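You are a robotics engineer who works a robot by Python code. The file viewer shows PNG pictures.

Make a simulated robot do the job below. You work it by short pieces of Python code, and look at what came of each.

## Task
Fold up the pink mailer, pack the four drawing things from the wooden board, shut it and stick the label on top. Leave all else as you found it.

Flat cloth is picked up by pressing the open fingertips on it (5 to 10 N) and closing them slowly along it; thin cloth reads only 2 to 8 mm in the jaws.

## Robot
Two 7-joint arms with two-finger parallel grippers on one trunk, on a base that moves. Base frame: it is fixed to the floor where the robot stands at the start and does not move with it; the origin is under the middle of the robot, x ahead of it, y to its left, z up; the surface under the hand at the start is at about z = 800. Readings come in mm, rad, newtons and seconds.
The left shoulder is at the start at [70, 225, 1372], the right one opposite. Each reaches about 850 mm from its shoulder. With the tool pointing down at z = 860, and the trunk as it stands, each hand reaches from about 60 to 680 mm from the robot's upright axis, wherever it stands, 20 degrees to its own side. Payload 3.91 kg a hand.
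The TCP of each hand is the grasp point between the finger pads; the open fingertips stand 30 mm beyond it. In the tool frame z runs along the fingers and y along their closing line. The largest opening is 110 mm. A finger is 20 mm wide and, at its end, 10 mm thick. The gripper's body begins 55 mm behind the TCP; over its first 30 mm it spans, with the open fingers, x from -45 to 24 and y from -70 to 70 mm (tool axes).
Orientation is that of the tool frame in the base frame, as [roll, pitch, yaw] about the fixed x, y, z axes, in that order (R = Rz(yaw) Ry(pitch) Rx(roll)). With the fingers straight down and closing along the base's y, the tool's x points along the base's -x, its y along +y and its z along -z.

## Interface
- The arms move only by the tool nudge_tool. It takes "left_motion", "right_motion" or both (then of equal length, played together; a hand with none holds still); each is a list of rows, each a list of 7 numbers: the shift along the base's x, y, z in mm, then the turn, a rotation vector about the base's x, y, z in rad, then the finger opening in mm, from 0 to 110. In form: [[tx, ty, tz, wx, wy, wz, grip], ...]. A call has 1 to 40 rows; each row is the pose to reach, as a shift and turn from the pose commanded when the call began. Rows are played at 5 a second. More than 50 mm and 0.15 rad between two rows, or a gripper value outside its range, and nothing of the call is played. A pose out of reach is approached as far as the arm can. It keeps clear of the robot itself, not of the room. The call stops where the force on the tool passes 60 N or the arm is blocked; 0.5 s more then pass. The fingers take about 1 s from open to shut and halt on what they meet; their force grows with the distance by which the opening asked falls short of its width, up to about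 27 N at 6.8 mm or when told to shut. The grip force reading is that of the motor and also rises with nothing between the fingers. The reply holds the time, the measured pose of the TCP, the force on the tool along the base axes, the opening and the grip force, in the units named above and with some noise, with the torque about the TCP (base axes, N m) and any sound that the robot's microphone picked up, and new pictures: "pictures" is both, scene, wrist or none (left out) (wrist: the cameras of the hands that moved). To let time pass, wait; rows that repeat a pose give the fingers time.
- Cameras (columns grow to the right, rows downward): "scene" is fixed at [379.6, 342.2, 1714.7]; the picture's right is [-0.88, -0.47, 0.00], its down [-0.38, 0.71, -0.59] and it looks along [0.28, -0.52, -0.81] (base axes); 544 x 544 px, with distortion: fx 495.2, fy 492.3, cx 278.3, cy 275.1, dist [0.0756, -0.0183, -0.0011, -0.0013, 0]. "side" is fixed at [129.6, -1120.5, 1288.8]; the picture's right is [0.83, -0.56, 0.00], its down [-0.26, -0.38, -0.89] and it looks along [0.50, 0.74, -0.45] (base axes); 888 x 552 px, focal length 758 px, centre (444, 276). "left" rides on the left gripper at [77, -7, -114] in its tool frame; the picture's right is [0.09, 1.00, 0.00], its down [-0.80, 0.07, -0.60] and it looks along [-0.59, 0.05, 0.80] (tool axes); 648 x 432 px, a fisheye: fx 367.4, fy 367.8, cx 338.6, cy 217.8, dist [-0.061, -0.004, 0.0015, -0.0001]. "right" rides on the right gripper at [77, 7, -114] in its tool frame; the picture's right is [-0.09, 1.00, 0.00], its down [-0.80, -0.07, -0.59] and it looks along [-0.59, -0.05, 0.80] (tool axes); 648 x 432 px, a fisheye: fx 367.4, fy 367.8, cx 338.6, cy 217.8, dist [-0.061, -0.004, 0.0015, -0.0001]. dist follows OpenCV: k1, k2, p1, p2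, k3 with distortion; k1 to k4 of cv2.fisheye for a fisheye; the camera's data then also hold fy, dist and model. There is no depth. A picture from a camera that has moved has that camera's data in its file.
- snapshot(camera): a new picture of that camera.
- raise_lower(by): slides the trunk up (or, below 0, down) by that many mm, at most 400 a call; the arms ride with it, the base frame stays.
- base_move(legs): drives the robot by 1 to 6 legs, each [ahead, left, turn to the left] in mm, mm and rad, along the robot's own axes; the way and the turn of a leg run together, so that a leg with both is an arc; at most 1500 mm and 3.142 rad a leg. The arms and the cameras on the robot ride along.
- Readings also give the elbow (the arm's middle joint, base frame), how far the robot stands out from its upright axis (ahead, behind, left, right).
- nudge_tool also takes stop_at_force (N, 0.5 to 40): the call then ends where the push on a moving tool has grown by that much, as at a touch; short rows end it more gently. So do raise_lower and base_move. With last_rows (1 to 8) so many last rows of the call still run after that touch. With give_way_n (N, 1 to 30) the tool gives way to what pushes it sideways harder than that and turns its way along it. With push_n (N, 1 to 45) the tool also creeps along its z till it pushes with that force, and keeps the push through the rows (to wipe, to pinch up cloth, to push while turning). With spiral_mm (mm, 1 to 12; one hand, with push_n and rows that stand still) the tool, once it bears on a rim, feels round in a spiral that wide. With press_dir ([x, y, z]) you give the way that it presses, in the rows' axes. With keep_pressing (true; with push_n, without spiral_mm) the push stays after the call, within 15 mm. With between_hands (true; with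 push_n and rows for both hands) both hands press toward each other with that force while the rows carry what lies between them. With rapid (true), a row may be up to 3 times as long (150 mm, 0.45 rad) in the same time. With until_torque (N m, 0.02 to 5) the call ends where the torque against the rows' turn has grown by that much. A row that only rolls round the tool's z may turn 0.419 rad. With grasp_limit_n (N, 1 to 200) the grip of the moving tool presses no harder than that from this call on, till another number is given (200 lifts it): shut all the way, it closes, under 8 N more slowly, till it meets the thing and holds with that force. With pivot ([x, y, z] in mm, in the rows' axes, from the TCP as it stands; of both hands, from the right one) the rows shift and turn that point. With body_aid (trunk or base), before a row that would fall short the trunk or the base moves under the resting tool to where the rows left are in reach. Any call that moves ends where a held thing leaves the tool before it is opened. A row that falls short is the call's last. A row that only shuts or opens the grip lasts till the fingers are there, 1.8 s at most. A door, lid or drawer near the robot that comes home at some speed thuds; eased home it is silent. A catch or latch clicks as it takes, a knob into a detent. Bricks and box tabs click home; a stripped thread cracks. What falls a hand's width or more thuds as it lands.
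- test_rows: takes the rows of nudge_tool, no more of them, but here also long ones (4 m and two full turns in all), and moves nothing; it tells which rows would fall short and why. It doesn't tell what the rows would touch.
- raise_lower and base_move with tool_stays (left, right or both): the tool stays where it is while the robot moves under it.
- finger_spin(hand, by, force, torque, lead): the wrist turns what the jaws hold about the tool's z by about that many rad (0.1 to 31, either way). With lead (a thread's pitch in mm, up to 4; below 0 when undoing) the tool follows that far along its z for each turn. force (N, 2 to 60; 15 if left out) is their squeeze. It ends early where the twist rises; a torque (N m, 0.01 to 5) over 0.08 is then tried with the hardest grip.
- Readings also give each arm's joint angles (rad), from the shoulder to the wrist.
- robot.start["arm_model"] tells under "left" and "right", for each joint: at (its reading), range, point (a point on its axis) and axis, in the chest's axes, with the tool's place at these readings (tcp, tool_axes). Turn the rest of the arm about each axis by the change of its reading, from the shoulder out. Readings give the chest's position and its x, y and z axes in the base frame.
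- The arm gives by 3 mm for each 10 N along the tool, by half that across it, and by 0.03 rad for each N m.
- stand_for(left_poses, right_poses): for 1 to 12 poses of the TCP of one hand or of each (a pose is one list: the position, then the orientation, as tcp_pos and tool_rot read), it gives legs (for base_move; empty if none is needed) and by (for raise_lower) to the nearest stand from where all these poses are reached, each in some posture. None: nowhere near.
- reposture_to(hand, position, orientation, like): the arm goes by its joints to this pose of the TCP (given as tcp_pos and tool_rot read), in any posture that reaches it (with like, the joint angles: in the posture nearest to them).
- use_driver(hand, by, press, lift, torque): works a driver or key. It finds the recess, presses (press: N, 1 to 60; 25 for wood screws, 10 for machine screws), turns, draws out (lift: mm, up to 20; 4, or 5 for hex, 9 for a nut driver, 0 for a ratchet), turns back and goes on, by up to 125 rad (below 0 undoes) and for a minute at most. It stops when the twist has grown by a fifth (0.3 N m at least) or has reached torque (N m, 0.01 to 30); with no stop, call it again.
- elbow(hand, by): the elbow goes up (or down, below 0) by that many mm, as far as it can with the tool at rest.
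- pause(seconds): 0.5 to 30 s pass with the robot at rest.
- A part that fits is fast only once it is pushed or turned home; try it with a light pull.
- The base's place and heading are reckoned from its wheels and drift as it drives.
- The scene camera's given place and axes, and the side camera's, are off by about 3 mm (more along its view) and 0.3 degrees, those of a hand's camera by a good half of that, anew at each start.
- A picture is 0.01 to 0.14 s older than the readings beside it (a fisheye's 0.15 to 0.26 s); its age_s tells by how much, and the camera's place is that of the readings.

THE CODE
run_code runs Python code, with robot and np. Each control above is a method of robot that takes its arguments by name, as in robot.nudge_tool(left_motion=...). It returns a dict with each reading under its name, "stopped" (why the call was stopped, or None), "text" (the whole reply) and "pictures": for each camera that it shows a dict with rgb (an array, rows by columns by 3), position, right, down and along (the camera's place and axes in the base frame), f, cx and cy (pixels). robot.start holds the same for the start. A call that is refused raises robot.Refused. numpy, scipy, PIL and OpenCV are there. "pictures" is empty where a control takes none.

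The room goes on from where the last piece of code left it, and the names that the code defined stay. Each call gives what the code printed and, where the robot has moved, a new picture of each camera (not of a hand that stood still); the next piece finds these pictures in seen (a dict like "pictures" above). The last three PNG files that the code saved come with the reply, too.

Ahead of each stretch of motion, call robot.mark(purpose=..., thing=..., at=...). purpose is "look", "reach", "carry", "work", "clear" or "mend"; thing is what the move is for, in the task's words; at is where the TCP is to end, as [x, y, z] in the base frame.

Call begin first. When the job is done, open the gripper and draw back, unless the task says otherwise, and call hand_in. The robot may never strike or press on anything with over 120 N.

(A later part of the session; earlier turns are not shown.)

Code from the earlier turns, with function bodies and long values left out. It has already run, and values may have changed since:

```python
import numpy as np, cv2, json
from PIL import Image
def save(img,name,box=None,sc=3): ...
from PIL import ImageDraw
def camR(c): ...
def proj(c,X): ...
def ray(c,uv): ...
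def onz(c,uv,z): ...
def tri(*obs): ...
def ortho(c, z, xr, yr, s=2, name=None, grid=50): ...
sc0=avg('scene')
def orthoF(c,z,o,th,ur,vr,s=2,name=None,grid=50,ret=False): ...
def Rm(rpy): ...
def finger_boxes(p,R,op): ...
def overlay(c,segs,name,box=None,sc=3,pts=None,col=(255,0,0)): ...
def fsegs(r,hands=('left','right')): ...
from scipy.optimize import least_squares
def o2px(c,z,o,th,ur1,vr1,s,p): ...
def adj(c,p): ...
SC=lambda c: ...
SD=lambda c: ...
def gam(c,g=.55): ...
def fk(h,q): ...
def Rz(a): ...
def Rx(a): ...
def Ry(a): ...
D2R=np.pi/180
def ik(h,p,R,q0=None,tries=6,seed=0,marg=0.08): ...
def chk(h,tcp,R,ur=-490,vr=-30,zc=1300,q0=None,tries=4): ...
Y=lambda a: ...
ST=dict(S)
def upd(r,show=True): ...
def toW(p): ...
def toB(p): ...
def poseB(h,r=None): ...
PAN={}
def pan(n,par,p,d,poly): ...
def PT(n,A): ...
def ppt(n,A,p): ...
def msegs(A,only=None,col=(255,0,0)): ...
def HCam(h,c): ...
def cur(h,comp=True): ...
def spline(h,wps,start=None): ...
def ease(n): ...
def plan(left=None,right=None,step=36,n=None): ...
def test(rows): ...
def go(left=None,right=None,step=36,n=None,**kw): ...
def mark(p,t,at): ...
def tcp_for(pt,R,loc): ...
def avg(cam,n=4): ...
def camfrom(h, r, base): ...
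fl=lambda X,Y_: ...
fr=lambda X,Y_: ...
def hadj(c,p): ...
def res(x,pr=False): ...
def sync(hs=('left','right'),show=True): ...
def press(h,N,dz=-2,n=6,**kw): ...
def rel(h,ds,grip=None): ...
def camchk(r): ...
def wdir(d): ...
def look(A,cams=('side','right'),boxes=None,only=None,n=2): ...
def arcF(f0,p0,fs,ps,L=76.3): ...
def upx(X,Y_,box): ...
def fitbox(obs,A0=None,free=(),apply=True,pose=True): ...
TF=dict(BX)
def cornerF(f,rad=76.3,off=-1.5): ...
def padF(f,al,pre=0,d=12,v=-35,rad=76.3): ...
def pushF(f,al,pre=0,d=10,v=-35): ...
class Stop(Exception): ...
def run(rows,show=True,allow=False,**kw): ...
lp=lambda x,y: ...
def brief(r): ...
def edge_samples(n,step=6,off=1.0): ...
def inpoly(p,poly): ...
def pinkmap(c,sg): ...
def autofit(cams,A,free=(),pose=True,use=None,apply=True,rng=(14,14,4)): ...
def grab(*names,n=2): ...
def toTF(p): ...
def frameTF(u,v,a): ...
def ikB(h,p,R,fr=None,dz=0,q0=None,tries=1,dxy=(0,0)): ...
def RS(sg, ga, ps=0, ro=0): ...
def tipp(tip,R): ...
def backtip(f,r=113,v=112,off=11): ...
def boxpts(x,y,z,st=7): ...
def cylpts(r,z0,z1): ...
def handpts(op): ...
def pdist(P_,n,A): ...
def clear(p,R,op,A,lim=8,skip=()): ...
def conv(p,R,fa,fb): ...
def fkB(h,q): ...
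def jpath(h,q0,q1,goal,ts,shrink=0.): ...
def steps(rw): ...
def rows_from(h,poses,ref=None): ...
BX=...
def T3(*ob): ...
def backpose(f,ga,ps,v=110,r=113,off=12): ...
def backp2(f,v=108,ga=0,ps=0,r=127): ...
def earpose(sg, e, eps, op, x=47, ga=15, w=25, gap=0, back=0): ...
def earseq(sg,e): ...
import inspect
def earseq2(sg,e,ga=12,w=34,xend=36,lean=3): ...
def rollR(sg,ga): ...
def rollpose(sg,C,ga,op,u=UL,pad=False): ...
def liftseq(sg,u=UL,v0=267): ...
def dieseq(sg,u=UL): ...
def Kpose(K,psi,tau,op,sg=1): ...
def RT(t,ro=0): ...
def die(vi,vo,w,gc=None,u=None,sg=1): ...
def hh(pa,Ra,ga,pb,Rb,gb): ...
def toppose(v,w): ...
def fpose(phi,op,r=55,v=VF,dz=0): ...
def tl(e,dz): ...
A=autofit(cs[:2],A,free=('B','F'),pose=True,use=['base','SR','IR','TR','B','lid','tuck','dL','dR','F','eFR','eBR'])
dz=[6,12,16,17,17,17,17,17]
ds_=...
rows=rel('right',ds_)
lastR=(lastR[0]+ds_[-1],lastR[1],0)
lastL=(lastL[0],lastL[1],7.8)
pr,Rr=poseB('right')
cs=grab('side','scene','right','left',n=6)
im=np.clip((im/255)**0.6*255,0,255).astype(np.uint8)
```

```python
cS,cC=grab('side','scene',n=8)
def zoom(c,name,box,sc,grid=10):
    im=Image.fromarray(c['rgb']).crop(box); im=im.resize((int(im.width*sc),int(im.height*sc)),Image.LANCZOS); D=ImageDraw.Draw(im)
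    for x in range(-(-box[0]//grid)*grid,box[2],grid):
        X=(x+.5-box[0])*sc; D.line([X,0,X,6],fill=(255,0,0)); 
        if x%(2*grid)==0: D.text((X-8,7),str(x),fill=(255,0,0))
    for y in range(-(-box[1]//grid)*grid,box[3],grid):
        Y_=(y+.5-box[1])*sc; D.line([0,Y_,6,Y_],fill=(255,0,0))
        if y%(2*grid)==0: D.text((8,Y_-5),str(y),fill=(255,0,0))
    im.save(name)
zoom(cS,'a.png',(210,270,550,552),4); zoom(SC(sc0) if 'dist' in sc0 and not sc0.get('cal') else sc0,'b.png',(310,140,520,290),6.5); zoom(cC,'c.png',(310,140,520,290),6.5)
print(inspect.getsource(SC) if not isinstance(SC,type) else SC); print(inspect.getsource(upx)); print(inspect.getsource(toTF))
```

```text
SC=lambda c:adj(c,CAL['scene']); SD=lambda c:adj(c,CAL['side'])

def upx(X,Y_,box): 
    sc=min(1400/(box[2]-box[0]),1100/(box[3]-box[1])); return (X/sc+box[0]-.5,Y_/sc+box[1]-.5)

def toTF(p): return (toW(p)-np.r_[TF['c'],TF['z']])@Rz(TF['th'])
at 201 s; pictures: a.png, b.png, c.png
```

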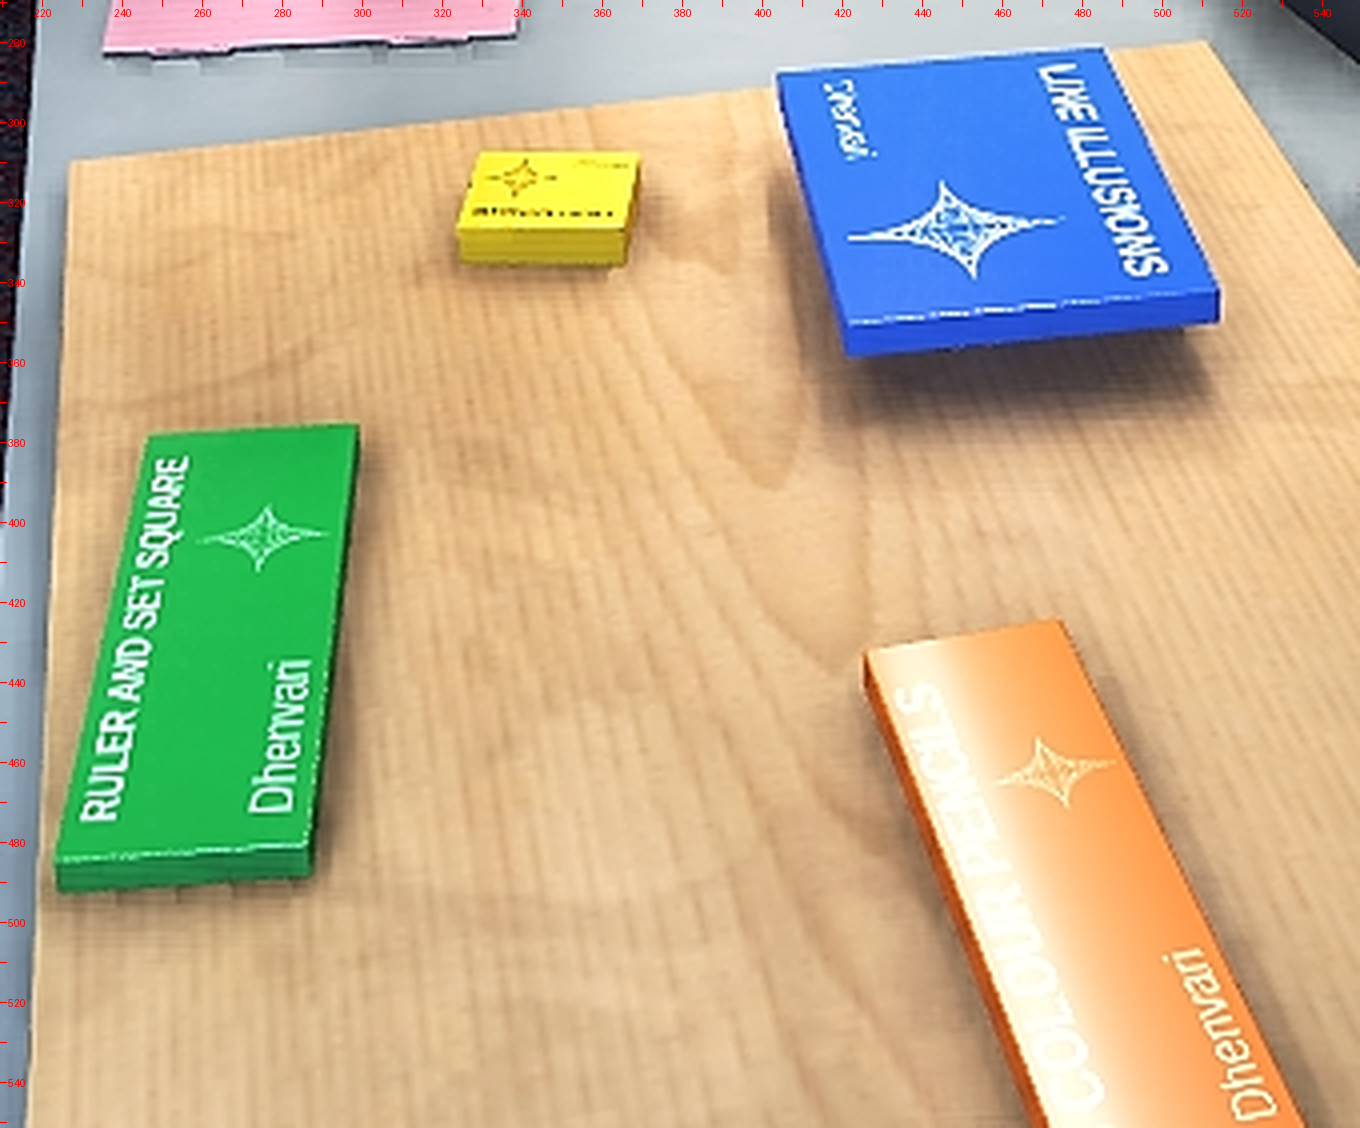

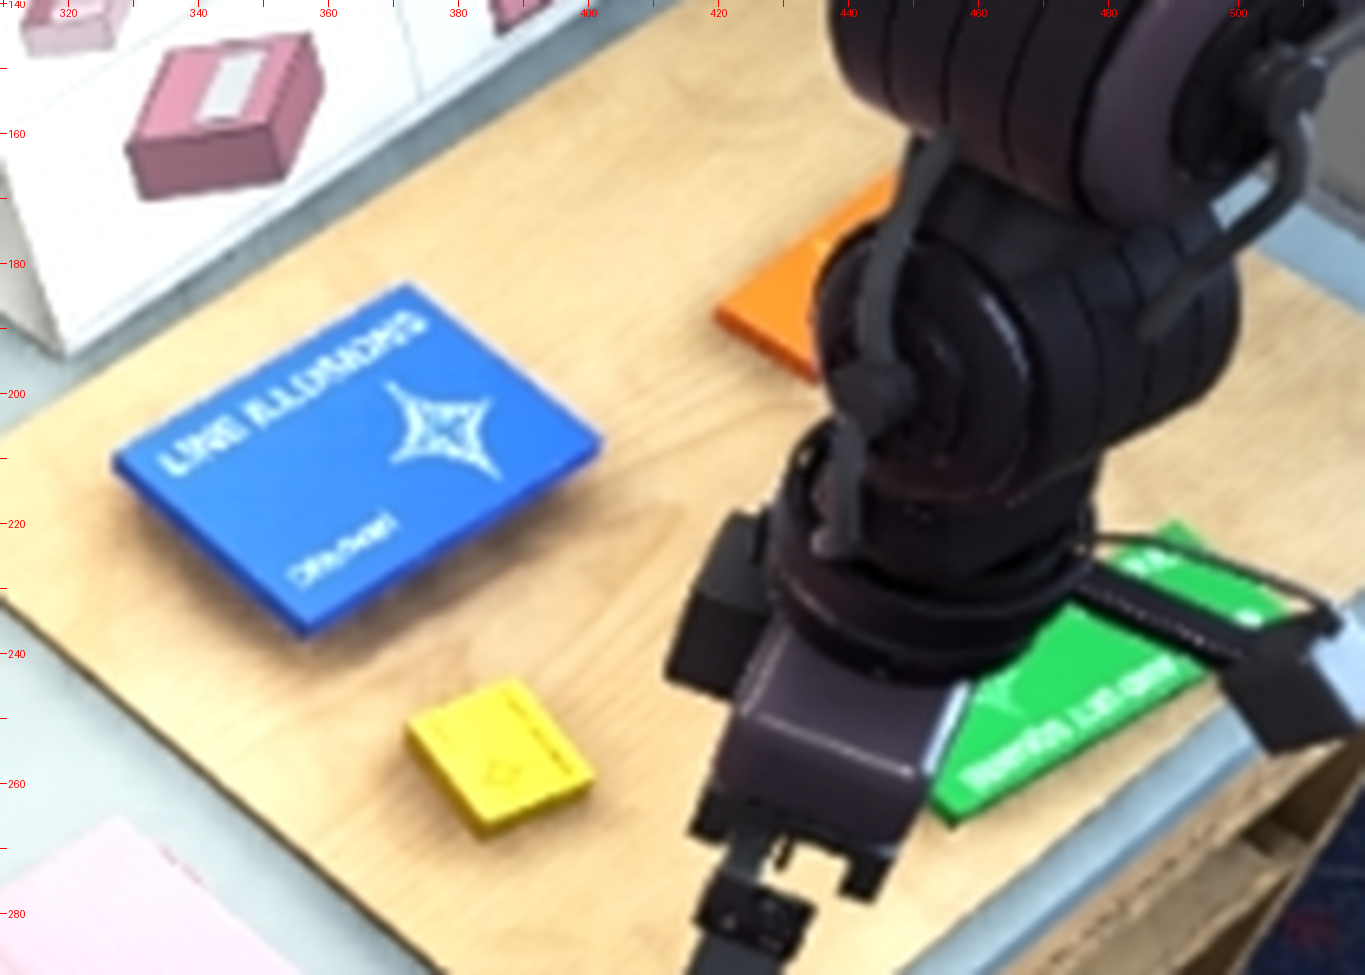

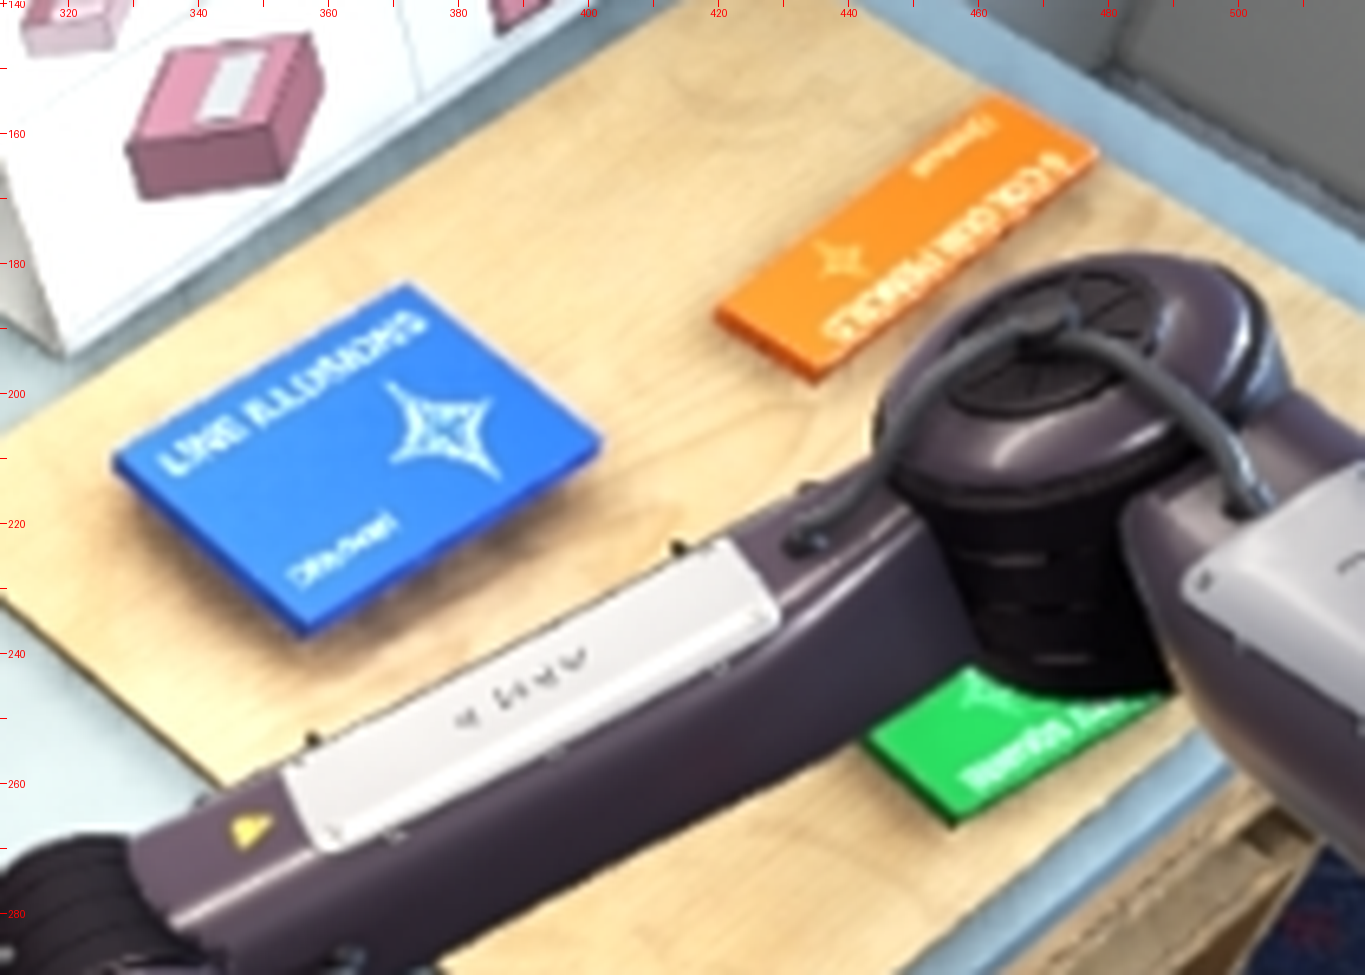

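```python
sd=lambda X,Y_:(X/4+210-.5,Y_/4+270-.5); sc_=lambda X,Y_:(X/6.5+310-.5,Y_/6.5+140-.5)
WT_=Rz(TF['th']); CT=np.r_[TF['c'],TF['z']]
tf2w=lambda p:np.asarray(p,float)@WT_.T+CT; w2tf=lambda p:(np.asarray(p,float)-CT)@WT_
# corners: (su,sv,top) signs along the thing's short (u-like) and long (v-like) sides
OB={'book':dict(x0=[160,-420,0,115,150,40,13],obs=[(cS,sd(776,73),(-1,1,1)),(cS,sd(1105,47),(1,1,1)),(cS,sd(1220,287),(1,-1,1)),(cS,sd(846,322),(-1,-1,1)),(cS,sd(846,358),(-1,-1,0)),(cS,sd(1219,322),(1,-1,0)),
   (cC,sc_(112,455),(1,1,1)),(cC,sc_(408,280),(1,-1,1)),(cC,sc_(606,437),(-1,-1,1)),(cC,sc_(303,624),(-1,1,1)),(cC,sc_(303,643),(-1,1,0))]),
 'yellow':dict(x0=[10,-380,0,50,50,18,15],obs=[(cS,sd(478,152),(-1,1,1)),(cS,sd(641,152),(1,1,1)),(cS,sd(626,227),(1,-1,1)),(cS,sd(457,228),(-1,-1,1)),(cS,sd(460,263),(-1,-1,0)),(cS,sd(626,264),(1,-1,0)),
   (cC,sc_(404,719),(1,1,1)),(cC,sc_(518,677),(1,-1,1)),(cC,sc_(596,778),(-1,-1,1)),(cC,sc_(484,822),(-1,1,1)),(cC,sc_(484,843),(-1,1,0))]),
 'green':dict(x0=[-100,-560,0,55,175,14,12],obs=[(cS,sd(148,436),(-1,1,1)),(cS,sd(359,424),(1,1,1)),(cS,sd(311,845),(1,-1,1)),(cS,sd(54,859),(-1,-1,1)),(cS,sd(58,893),(-1,-1,0)),(cS,sd(312,877),(1,-1,0)),
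   (cC,sc_(864,732),(1,1,1)),(cC,sc_(955,814),(-1,1,1)),(cC,sc_(953,830),(-1,1,0)),(cC,sc_(1177,517),(1,-1,1))]),
 'orange':dict(x0=[100,-700,0,50,180,17,15],obs=[(cS,sd(865,651),(-1,1,1)),(cS,sd(1059,617),(1,1,1)),(cS,sd(864,687),(-1,1,0)),
   (cC,sc_(715,306),(1,1,1)),(cC,sc_(815,370),(-1,1,1)),(cC,sc_(992,90),(1,-1,1)),(cC,sc_(1102,148),(-1,-1,1)),(cC,sc_(814,387),(-1,1,0))])}
def obpt(x,s): return np.r_[x[:2],0]+Rz(x[2]*D2R)@np.array([s[0]*x[3]/2,s[1]*x[4]/2,x[5]-(1-s[2])*x[6]])
def obfit(k):
    o=OB[k]; f=lambda x:np.concatenate([proj(c,tf2w(obpt(x,s)))[0]-uv for c,uv,s in o['obs']])
    s=least_squares(f,o['x0']); o['x']=s.x; print(k,'u,v,yaw,w,l,top,thick',s.x.round(1),'res',np.abs(s.fun).max().round(2),np.sqrt(np.mean(s.fun**2)).round(2))
for k in OB: obfit(k)
print('board corners',[w2tf(onz(cS,sd(*p),TF['z']+0.5)).round(0) for p in [(70,162),(1209,40),(28,1120)]])
print(w2tf(toW([0,0,0])),(BX['th']-TF['th'])/D2R)
```

```text
book u,v,yaw,w,l,top,thick [ 119.5 -439.    -3.1  105.6  148.    37.7   11.2] res 0.76 0.29
yellow u,v,yaw,w,l,top,thick [  -4.6 -386.4  -13.7   50.7   45.9   18.6   12.5] res 0.56 0.27
green u,v,yaw,w,l,top,thick [-108.1 -572.4   -7.    55.6  164.9   14.1    9.4] res 3.07 1.03
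orange u,v,yaw,w,l,top,thick [  73.3 -709.8    2.3   49.8  182.3   14.3   10.8] res 0.53 0.3
board corners [array([[-151., -303.,    0.]]), array([[ 234., -303.,    0.]]), array([[-151., -712.,    0.]])]
[-39.53  36.89   0.  ] -7.220362618350432
at 201 s; pictures: none, as the robot has not moved
```

```python
old=dict(BX); old['c']=BX['c'].copy()
A=autofit(cs[:2],A,free=('B','F'),pose=True,use=['base','SR','IR','TR','B','lid','tuck','dL','dR','F','eFR','eBR'])
A=autofit(cs[:2],A,free=('eBR','eFR','dR'),pose=False,use=['eBR','eFR','dR'])
lastR=(*conv(lastR[0],lastR[1],old,BX),0); lastL=(*conv(lastL[0],lastL[1],old,BX),7.8)
def obdist(P_,k):
    x=OB[k]['x']; q=(w2tf(toW(P_))-np.r_[x[:2],0])@Rz(x[2]*D2R); q[:,2]-=x[5]-x[6]/2
    return np.linalg.norm(np.maximum(np.abs(q)-[x[3]/2,x[4]/2,x[6]/2],0),axis=1).min()
def clear2(p,R,g,A,lim=8,skip=()):
    out=clear(p,R,g,A,lim,skip)
    for k,H in handpts(g).items():
        for o in OB:
            if o in skip or OB[o].get('gone'): continue
            d=obdist(H@R.T+p,o)
            if d<lim+8: out.append((k,o,round(float(d),1)))
    return out
def earseq3(sg,e,lean=2):
    out=[]
    for (p,R,op,eps),ga in zip(earseq2(sg,e,lean=lean),np.interp(range(15),[0,4,9],[17,15,12])):
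        tip=p+30*R[:,2]; R2=RS(sg,ga); out.append((tipp(tip,R2),R2,op,eps))
    return out
es=earseq3(-1,1)
def RR(t,ro): return Rx(t*D2R)@Y(90+ro)     # right hand pointing inward, t from the vertical; ro 0: camera down, 180: camera up
wr=[(np.array([14,66,92.]),RR(70,0),0),(np.array([5,0,125.]),RR(70,10),0),(np.array([-5,-90,132.]),RR(70,55),0),(np.array([0,-185,120.]),RR(71,110),0),(np.array([45,-238,88.]),RR(72,158),0),(np.array([100,-232,56.]),RR(73,180),0),(np.array([120,-205,44.]),RR(73,180),20)]
print(np.abs(RR(73,180)-RS(-1,17)).max())
f,L=spline('right',wr,start=poseB('right')); q=None
for t_ in np.linspace(0.05,1,14):
    p,R,g=f(t_); e_,q,P_=ikB('right',p,R,q0=q); print(p.round(0),round(g),round(e_,1),clear2(p,R,g,A,lim=10),np.round(q,2),P_[3].round(0))
for p,R,g,eps in es:
    At=dict(A); At.update(eBR=eps); e_,q,P_=ikB('right',p,R,q0=q); print(eps,p.round(0),g,round(e_,1),clear2(p,R,g,At,lim=8,skip=('eBR',)),np.round(q,2))
```

```text
autofit shift [0.53 0.9  0.23] {'B': 86.2, 'F': 86.5} -228
autofit shift [0. 0. 0.] {'eBR': -12.3, 'eFR': -5.1, 'dR': -0.1} -37
4.4408920985006257e-16
[ 10.  36. 111.] 0 0.0 [] [ 0.76  0.63 -1.18  1.73 -0.53  0.14  0.72] [-142. -459.  232.]
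[  3. -17. 127.] 0 0.0 [] [ 0.65  0.77 -1.03  1.86 -0.62  0.18  0.5 ] [-171. -499.  237.]
[ -1. -48. 130.] 0 0.0 [] [ 0.61  0.86 -0.98  1.91 -0.62  0.23  0.25] [-187. -521.  247.]
[ -4. -72. 132.] 0 0.0 [] [ 0.57  0.94 -0.94  1.95 -0.62  0.28  0.  ] [-199. -538.  257.]
[ -5. -97. 132.] 0 0.0 [] [ 0.54  1.01 -0.92  1.97 -0.61  0.34 -0.25] [-211. -553.  269.]
[  -4. -124.  130.] 0 0.0 [] [ 0.51  1.08 -0.89  1.97 -0.6   0.41 -0.51] [-223. -567.  282.]
[  -3. -150.  127.] 0 0.0 [] [ 0.48  1.15 -0.88  1.96 -0.58  0.48 -0.78] [-233. -578.  295.]
[  -1. -173.  123.] 0 0.0 [] [ 0.47  1.2  -0.88  1.94 -0.56  0.55 -1.05] [-240. -586.  307.]
[   2. -193.  118.] 0 0.0 [] [ 0.47  1.24 -0.91  1.91 -0.53  0.62 -1.31] [-244. -591.  317.]
[  11. -214.  110.] 0 0.0 [] [ 0.52  1.26 -0.97  1.85 -0.52  0.69 -1.58] [-243. -593.  324.]
[  26. -231.  100.] 0 0.0 [] [ 0.62  1.25 -1.09  1.76 -0.51  0.76 -1.85] [-234. -590.  326.]
[  46. -238.   88.] 0 0.0 [] [ 0.77  1.21 -1.26  1.65 -0.47  0.82 -2.1 ] [-217. -583.  327.]
[  79. -236.   68.] 0 0.0 [] [ 0.97  1.11 -1.53  1.48 -0.33  0.9  -2.28] [-183. -564.  326.]
[ 120. -205.   44.] 20 0.0 [('f-', 'eBR', 2.8)] [ 1.1   0.91 -1.75  1.27 -0.11  0.95 -2.25] [-138. -524.  317.]
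4 [ 118. -195.   43.] 66 0.0 [] [ 1.1   0.9  -1.76  1.28 -0.09  0.92 -2.24]
16 [ 108. -194.   43.] 66 0.0 [] [ 1.07  0.93 -1.74  1.32 -0.1   0.91 -2.26]
31 [  96. -189.   42.] 66 0.0 [] [ 1.04  0.95 -1.7   1.37 -0.12  0.88 -2.28]
47 [  85. -180.   42.] 66 0.0 [] [ 1.01  0.96 -1.67  1.42 -0.13  0.85 -2.3 ]
63 [  76. -169.   42.] 66 0.0 [] [ 0.98  0.96 -1.65  1.45 -0.13  0.82 -2.31]
77 [  72. -158.   41.] 66 0.0 [] [ 0.97  0.94 -1.64  1.46 -0.12  0.8  -2.3 ]
88 [  70. -149.   41.] 66 0.0 [] [ 0.96  0.93 -1.64  1.46 -0.1   0.79 -2.3 ]
98 [  69. -141.   41.] 66 0.0 [] [ 0.95  0.91 -1.64  1.46 -0.09  0.78 -2.29]
112 [  71. -131.   41.] 62 0.0 [] [ 0.95  0.89 -1.64  1.45 -0.07  0.78 -2.28]
127 [  72. -122.   40.] 52 0.0 [] [ 0.95  0.87 -1.65  1.44 -0.05  0.77 -2.27]
142 [  74. -116.   40.] 40 0.0 [] [ 0.96  0.85 -1.65  1.43 -0.04  0.76 -2.26]
156 [  77. -112.   40.] 28 0.0 [] [ 0.97  0.83 -1.66  1.42 -0.04  0.76 -2.25]
167 [  78. -111.   40.] 17 0.0 [('f+', 'B', 5.4), ('f-', 'B', 7.7)] [ 0.97  0.83 -1.66  1.41 -0.04  0.76 -2.25]
173 [  77. -109.   40.] 8 0.0 [('f+', 'B', -0.0), ('f-', 'B', 4.2)] [ 0.97  0.83 -1.66  1.41 -0.04  0.76 -2.25]
177 [  77. -109.   40.] 4 0.0 [('f+', 'B', -1.5), ('f-', 'B', 2.2)] [ 0.97  0.83 -1.66  1.41 -0.04  0.76 -2.25]
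at 201 s; pictures: none, as the robot has not moved
```

```python
import inspect
cs=grab('side','scene','left','right')
from PIL import Image
for c,nm in zip(cs[:3],['side','scene','left']):
    Image.fromarray(np.asarray(c['rgb']).astype('uint8')).save(nm+'_now.png')
print(BX,TF,A)
print(lastL,lastR)
print(cur('left'),cur('right'))
```

```text
{'c': array([609.74,  17.19]), 'th': np.float64(-0.49600561088793726), 'z': np.float64(802.0312919864194)} {'c': array([632.17, -32.12]), 'th': np.float64(-0.3739721272741737), 'z': np.float64(802.0312919864194)} {'F': np.float64(86.5388021845964), 'eFL': 90, 'eFR': np.float64(-5.097832043851204), 'B': np.float64(86.1917656145526), 'lid': 0.7, 'eBL': 90, 'eBR': np.float64(-12.347740671007713), 'dL': np.float64(4.267776225441189), 'dR': np.float64(-0.08813045894697646), 'tuck': np.float64(-0.01361624163627566), 'SL': 90, 'TL': 58, 'IL': 122}
(array([-55.  , 114.99,  55.37]), array([[ 1.  ,  0.01,  0.  ],
       [ 0.  , -1.  ,  0.05],
       [ 0.  , -0.05, -1.  ]]), 7.8) (array([14.61, 82.77, 72.79]), array([[-0.  , -1.  ,  0.  ],
       [-0.36,  0.  ,  0.93],
       [-0.93,  0.  , -0.36]]), 0)
(array([-53.66, 114.2 ,  55.83]), array([[ 1.  ,  0.01,  0.  ],
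       [ 0.01, -1.  ,  0.04],
       [ 0.  , -0.04, -1.  ]])) (array([16.27, 81.52, 76.44]), array([[ 0.  , -1.  ,  0.  ],
       [-0.34,  0.  ,  0.94],
       [-0.94, -0.01, -0.34]]))
at 201 s; pictures: side_now.png, scene_now.png, left_now.png
```

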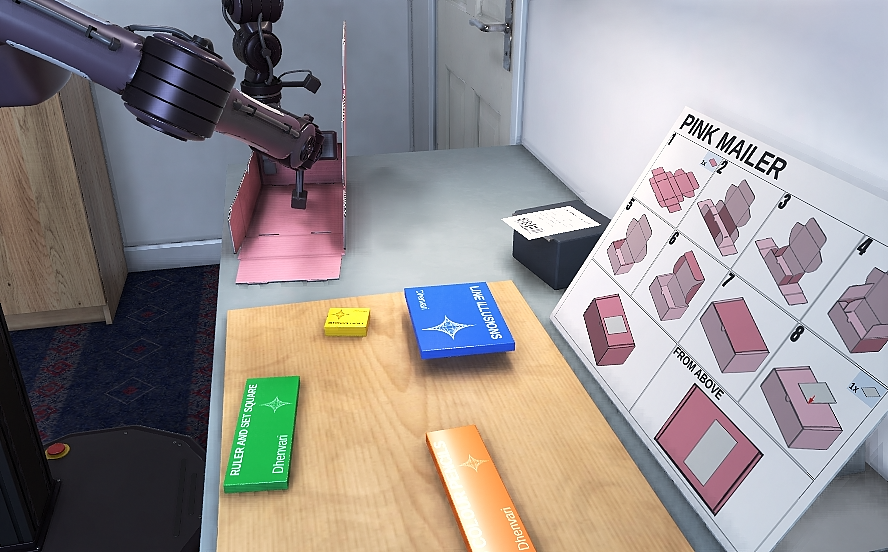

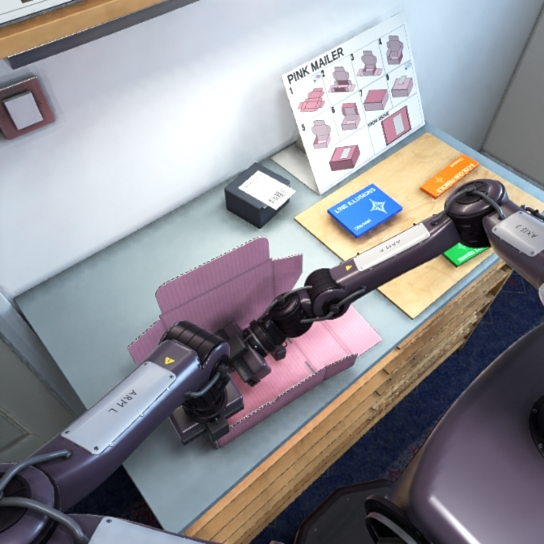

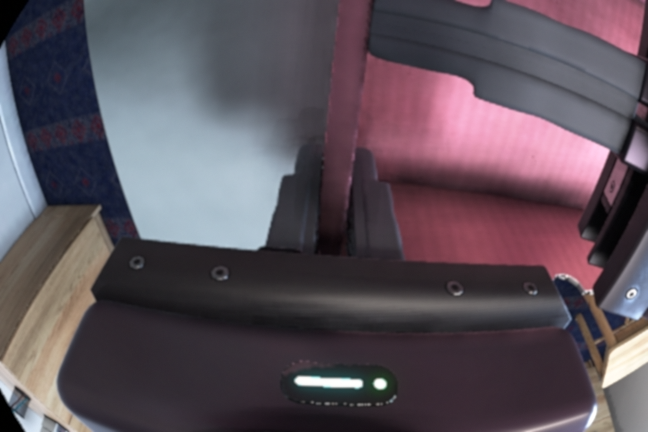

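```python
np.set_printoptions(precision=2,suppress=True,linewidth=160)
for w in wr: print(w[0], np.array(w[1]).round(2).tolist(), w[2])
for e in es: print(e[0],e[2],e[3])
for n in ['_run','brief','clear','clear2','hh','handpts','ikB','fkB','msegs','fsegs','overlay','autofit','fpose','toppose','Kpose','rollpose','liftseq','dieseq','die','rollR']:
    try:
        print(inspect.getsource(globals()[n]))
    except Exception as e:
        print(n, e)
```

```text
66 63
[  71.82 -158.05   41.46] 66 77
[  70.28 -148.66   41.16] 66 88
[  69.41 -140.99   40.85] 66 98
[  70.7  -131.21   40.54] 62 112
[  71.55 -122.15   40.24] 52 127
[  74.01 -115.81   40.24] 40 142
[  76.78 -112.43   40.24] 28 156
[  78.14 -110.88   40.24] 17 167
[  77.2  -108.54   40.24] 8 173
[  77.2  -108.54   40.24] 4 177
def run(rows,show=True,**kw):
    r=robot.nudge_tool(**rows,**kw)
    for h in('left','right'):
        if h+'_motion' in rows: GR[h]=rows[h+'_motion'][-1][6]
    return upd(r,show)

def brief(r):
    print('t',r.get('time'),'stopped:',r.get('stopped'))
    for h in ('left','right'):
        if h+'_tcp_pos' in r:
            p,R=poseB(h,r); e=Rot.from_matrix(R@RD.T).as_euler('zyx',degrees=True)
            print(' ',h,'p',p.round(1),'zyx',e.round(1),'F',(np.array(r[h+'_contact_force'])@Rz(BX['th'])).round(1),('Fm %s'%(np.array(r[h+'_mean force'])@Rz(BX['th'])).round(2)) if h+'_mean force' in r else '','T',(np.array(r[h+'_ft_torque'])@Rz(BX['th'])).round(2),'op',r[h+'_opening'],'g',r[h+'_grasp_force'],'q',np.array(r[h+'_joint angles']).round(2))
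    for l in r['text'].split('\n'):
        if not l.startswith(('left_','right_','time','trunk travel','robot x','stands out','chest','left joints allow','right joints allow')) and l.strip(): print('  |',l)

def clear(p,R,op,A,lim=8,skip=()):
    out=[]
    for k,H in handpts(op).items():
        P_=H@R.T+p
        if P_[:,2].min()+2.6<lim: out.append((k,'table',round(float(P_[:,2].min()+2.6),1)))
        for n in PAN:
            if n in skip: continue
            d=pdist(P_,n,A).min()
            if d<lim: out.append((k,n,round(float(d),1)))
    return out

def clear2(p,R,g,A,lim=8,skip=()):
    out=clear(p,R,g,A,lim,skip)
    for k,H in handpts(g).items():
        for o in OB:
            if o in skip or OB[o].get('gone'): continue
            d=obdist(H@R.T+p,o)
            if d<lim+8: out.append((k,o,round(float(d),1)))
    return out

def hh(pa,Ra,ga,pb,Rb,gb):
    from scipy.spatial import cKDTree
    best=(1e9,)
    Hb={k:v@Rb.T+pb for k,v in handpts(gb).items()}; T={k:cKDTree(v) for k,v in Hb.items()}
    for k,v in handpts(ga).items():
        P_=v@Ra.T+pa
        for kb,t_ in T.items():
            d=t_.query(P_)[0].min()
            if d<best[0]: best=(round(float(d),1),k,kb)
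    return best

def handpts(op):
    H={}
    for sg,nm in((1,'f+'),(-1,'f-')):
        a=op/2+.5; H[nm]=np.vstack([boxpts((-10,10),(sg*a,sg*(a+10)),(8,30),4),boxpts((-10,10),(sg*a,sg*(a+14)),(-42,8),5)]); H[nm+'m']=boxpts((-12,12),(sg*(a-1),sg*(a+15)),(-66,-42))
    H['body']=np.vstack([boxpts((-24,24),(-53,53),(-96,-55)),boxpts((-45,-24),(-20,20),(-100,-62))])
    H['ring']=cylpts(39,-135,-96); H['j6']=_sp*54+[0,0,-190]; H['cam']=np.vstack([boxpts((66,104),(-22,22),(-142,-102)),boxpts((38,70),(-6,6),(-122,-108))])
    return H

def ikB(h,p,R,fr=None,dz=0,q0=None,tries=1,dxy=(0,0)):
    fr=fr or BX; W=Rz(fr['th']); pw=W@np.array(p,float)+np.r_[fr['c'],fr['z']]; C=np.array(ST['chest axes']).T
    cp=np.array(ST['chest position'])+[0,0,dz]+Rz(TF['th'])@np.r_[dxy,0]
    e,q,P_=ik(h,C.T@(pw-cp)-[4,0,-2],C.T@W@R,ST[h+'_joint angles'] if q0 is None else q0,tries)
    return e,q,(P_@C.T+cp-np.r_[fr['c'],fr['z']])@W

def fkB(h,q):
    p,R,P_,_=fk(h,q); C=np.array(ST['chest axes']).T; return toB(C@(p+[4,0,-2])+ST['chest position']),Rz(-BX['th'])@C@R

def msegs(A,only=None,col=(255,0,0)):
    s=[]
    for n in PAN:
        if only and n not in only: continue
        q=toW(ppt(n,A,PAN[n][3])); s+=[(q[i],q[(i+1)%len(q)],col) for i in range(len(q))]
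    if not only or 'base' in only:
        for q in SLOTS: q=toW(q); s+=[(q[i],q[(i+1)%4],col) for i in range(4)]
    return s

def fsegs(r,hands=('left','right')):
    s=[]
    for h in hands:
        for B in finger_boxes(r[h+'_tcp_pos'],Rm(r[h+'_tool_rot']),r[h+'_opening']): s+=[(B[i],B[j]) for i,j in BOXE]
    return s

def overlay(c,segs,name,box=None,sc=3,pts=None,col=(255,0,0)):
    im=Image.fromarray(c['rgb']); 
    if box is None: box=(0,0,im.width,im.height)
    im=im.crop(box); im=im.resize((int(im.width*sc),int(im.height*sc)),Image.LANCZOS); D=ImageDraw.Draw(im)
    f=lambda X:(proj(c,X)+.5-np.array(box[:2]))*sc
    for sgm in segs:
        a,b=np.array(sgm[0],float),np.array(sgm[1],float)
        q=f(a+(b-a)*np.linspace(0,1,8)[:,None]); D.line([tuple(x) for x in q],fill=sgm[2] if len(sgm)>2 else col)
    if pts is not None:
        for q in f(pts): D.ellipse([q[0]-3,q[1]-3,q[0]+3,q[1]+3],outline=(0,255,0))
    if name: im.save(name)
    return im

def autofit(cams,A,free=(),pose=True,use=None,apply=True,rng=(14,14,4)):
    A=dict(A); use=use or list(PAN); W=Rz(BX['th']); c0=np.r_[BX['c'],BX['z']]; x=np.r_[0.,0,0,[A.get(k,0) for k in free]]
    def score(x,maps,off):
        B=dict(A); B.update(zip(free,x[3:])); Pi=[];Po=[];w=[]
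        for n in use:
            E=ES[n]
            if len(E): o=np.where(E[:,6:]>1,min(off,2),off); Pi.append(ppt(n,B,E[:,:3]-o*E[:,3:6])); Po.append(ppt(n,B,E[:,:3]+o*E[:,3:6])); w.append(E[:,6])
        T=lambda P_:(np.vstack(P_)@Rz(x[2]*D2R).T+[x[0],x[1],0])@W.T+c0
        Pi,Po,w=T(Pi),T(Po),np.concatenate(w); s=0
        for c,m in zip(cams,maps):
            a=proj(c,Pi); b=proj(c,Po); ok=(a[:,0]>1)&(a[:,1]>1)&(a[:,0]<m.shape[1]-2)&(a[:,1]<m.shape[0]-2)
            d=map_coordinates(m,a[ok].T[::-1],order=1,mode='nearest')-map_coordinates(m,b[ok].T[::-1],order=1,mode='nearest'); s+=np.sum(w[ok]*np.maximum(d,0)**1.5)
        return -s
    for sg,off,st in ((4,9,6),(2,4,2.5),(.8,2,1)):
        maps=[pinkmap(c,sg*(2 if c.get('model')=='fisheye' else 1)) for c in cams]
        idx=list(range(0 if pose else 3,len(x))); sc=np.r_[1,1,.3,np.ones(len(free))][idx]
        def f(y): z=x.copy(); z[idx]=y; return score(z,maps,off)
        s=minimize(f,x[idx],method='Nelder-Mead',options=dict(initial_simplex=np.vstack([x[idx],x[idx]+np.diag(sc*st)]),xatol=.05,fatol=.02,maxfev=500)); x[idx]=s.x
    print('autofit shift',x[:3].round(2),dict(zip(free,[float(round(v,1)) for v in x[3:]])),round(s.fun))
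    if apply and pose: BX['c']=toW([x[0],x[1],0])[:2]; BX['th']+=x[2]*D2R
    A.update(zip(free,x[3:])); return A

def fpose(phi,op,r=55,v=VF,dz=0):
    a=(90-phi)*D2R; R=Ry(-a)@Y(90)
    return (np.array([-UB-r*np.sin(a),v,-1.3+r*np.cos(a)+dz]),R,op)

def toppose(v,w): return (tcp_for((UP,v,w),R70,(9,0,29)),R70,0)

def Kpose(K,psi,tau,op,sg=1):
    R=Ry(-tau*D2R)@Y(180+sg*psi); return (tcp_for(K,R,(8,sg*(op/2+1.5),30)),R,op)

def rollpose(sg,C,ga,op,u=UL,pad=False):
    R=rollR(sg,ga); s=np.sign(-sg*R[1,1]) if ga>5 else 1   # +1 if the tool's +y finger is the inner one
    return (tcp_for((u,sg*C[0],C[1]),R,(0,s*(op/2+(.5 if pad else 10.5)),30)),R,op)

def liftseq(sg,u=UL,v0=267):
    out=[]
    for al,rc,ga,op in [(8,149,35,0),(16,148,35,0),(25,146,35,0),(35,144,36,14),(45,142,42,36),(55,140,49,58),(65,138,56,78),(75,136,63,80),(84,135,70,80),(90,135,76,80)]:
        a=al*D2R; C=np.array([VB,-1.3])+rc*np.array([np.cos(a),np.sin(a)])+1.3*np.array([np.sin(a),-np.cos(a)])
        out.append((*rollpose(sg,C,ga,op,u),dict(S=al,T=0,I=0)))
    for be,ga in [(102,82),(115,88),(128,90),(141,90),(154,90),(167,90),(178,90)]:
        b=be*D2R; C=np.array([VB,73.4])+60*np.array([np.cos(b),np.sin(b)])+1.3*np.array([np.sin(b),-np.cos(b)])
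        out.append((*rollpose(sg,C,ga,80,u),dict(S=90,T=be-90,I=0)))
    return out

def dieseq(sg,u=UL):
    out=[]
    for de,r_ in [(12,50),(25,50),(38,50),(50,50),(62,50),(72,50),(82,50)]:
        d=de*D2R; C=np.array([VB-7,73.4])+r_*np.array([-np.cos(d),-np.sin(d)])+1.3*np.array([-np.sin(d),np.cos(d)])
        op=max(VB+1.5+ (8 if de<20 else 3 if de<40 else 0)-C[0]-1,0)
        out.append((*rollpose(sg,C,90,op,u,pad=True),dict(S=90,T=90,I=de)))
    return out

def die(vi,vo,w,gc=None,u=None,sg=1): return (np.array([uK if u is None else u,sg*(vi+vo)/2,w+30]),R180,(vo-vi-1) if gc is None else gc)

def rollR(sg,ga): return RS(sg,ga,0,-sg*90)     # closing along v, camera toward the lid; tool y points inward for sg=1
at 201 s; pictures: none, as the robot has not moved
```

```python
for w in wr: print(w[0], np.array(w[1]).round(2).tolist(), w[2])
for e in es: print(e[0],e[2],e[3])
print(PAN.keys())
for k in PAN: print(k, PAN[k][:3])
brief(ST)
```

```text
[14. 66. 92.] [[-0.0, -1.0, 0.0], [-0.34, 0.0, 0.94], [-0.94, 0.0, -0.34]] 0
[  5.   0. 125.] [[0.17, -0.98, 0.0], [-0.34, -0.06, 0.94], [-0.93, -0.16, -0.34]] 0
[ -5. -90. 132.] [[0.82, -0.57, 0.0], [-0.2, -0.28, 0.94], [-0.54, -0.77, -0.34]] 0
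[   0. -185.  120.] [[0.94, 0.34, 0.0], [0.11, -0.31, 0.95], [0.32, -0.89, -0.33]] 0
[  45. -238.   88.] [[0.37, 0.93, 0.0], [0.29, -0.12, 0.95], [0.88, -0.36, -0.31]] 0
[ 100. -232.   56.] [[0.0, 1.0, 0.0], [0.29, -0.0, 0.96], [0.96, -0.0, -0.29]] 0
[ 120. -205.   44.] [[0.0, 1.0, 0.0], [0.29, -0.0, 0.96], [0.96, -0.0, -0.29]] 20
[ 118.21 -194.95   42.77] 66 4
[ 107.86 -193.52   42.52] 66 16
[  95.73 -188.75   42.27] 66 31
[  84.66 -180.38   42.02] 66 47
[  76.33 -169.29   41.76] 66 63
[  71.82 -158.05   41.46] 66 77
[  70.28 -148.66   41.16] 66 88
[  69.41 -140.99   40.85] 66 98
[  70.7  -131.21   40.54] 62 112
[  71.55 -122.15   40.24] 52 127
[  74.01 -115.81   40.24] 40 142
[  76.78 -112.43   40.24] 28 156
[  78.14 -110.88   40.24] 17 167
[  77.2  -108.54   40.24] 8 173
[  77.2  -108.54   40.24] 4 177
dict_keys(['base', 'F', 'B', 'lid', 'tuck', 'eFL', 'eBL', 'SL', 'TL', 'IL', 'dL', 'eFR', 'eBR', 'SR', 'TR', 'IR', 'dR'])
base (None, array([0., 0., 0.]), array([1., 0., 0.]))
F ('base', array([-76.7,   0. ,   0. ]), array([0., 1., 0.]))
B ('base', array([76.7,  0. ,  0. ]), array([ 0., -1.,  0.]))
lid ('B', array([151.,   0.,   0.]), array([ 0., -1.,  0.]))
tuck ('lid', array([301.3,   0. ,   0. ]), array([ 0., -1.,  0.]))
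eFL ('F', array([  0. , 115.2,   0. ]), array([1., 0., 0.]))
eBL ('B', array([  0. , 115.2,   0. ]), array([1., 0., 0.]))
SL ('base', array([  0. , 118.3,   0. ]), array([1., 0., 0.]))
TL ('SL', array([  0., 193.,   0.]), array([1., 0., 0.]))
IL ('TL', array([  0., 200.,   0.]), array([1., 0., 0.]))
dL ('lid', array([  0., 107.,   0.]), array([1., 0., 0.]))
eFR ('F', array([   0. , -115.2,    0. ]), array([-1.,  0.,  0.]))
eBR ('B', array([   0. , -115.2,    0. ]), array([-1.,  0.,  0.]))
SR ('base', array([   0. , -118.3,    0. ]), array([-1.,  0.,  0.]))
TR ('SR', array([   0., -193.,    0.]), array([-1.,  0.,  0.]))
IR ('TR', array([   0., -200.,    0.]), array([-1.,  0.,  0.]))
dR ('lid', array([   0., -107.,    0.]), array([-1.,  0.,  0.]))
t 201.2 stopped: None
  left p [-53.4 114.8  57. ] zyx [-179.4   -0.2    2.2] F [1.6 4.3 3.9] Fm [0.68 3.36 3.78] T [-0.36  0.14 -0.06] op 10.3 g 8.6 q [ 1.77  0.69 -2.13  1.99 -1.15 -0.05 -0.44]
  right p [16.3 79.  79. ] zyx [90.2 -0.2 70.2] F [ 0.4 -6.7 13.2] Fm [-0.45 -6.93 12.72] T [0.33 0.03 0.04] op 0.0 g 21.5 q [ 1.18  0.48 -1.84  1.58 -0.    0.21  1.1 ]
at 201 s; pictures: none, as the robot has not moved
```

```python
A['eBR']=0
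cs=grab('side','scene',n=4)
overlay(cs[0],msegs(A,['B','eBR','F','eFR','SR','IR','base']),'a.png',(210,130,370,300),7,col=(0,255,0))
zoom(cs[0],'b.png',(210,130,370,300),7)
overlay(cs[1],msegs(A,['B','eBR','F','eFR','SR','IR','base','dR']),'c.png',(240,230,400,410),6,col=(0,255,0))
```

```text
at 201 s; pictures: a.png, b.png, c.png
```

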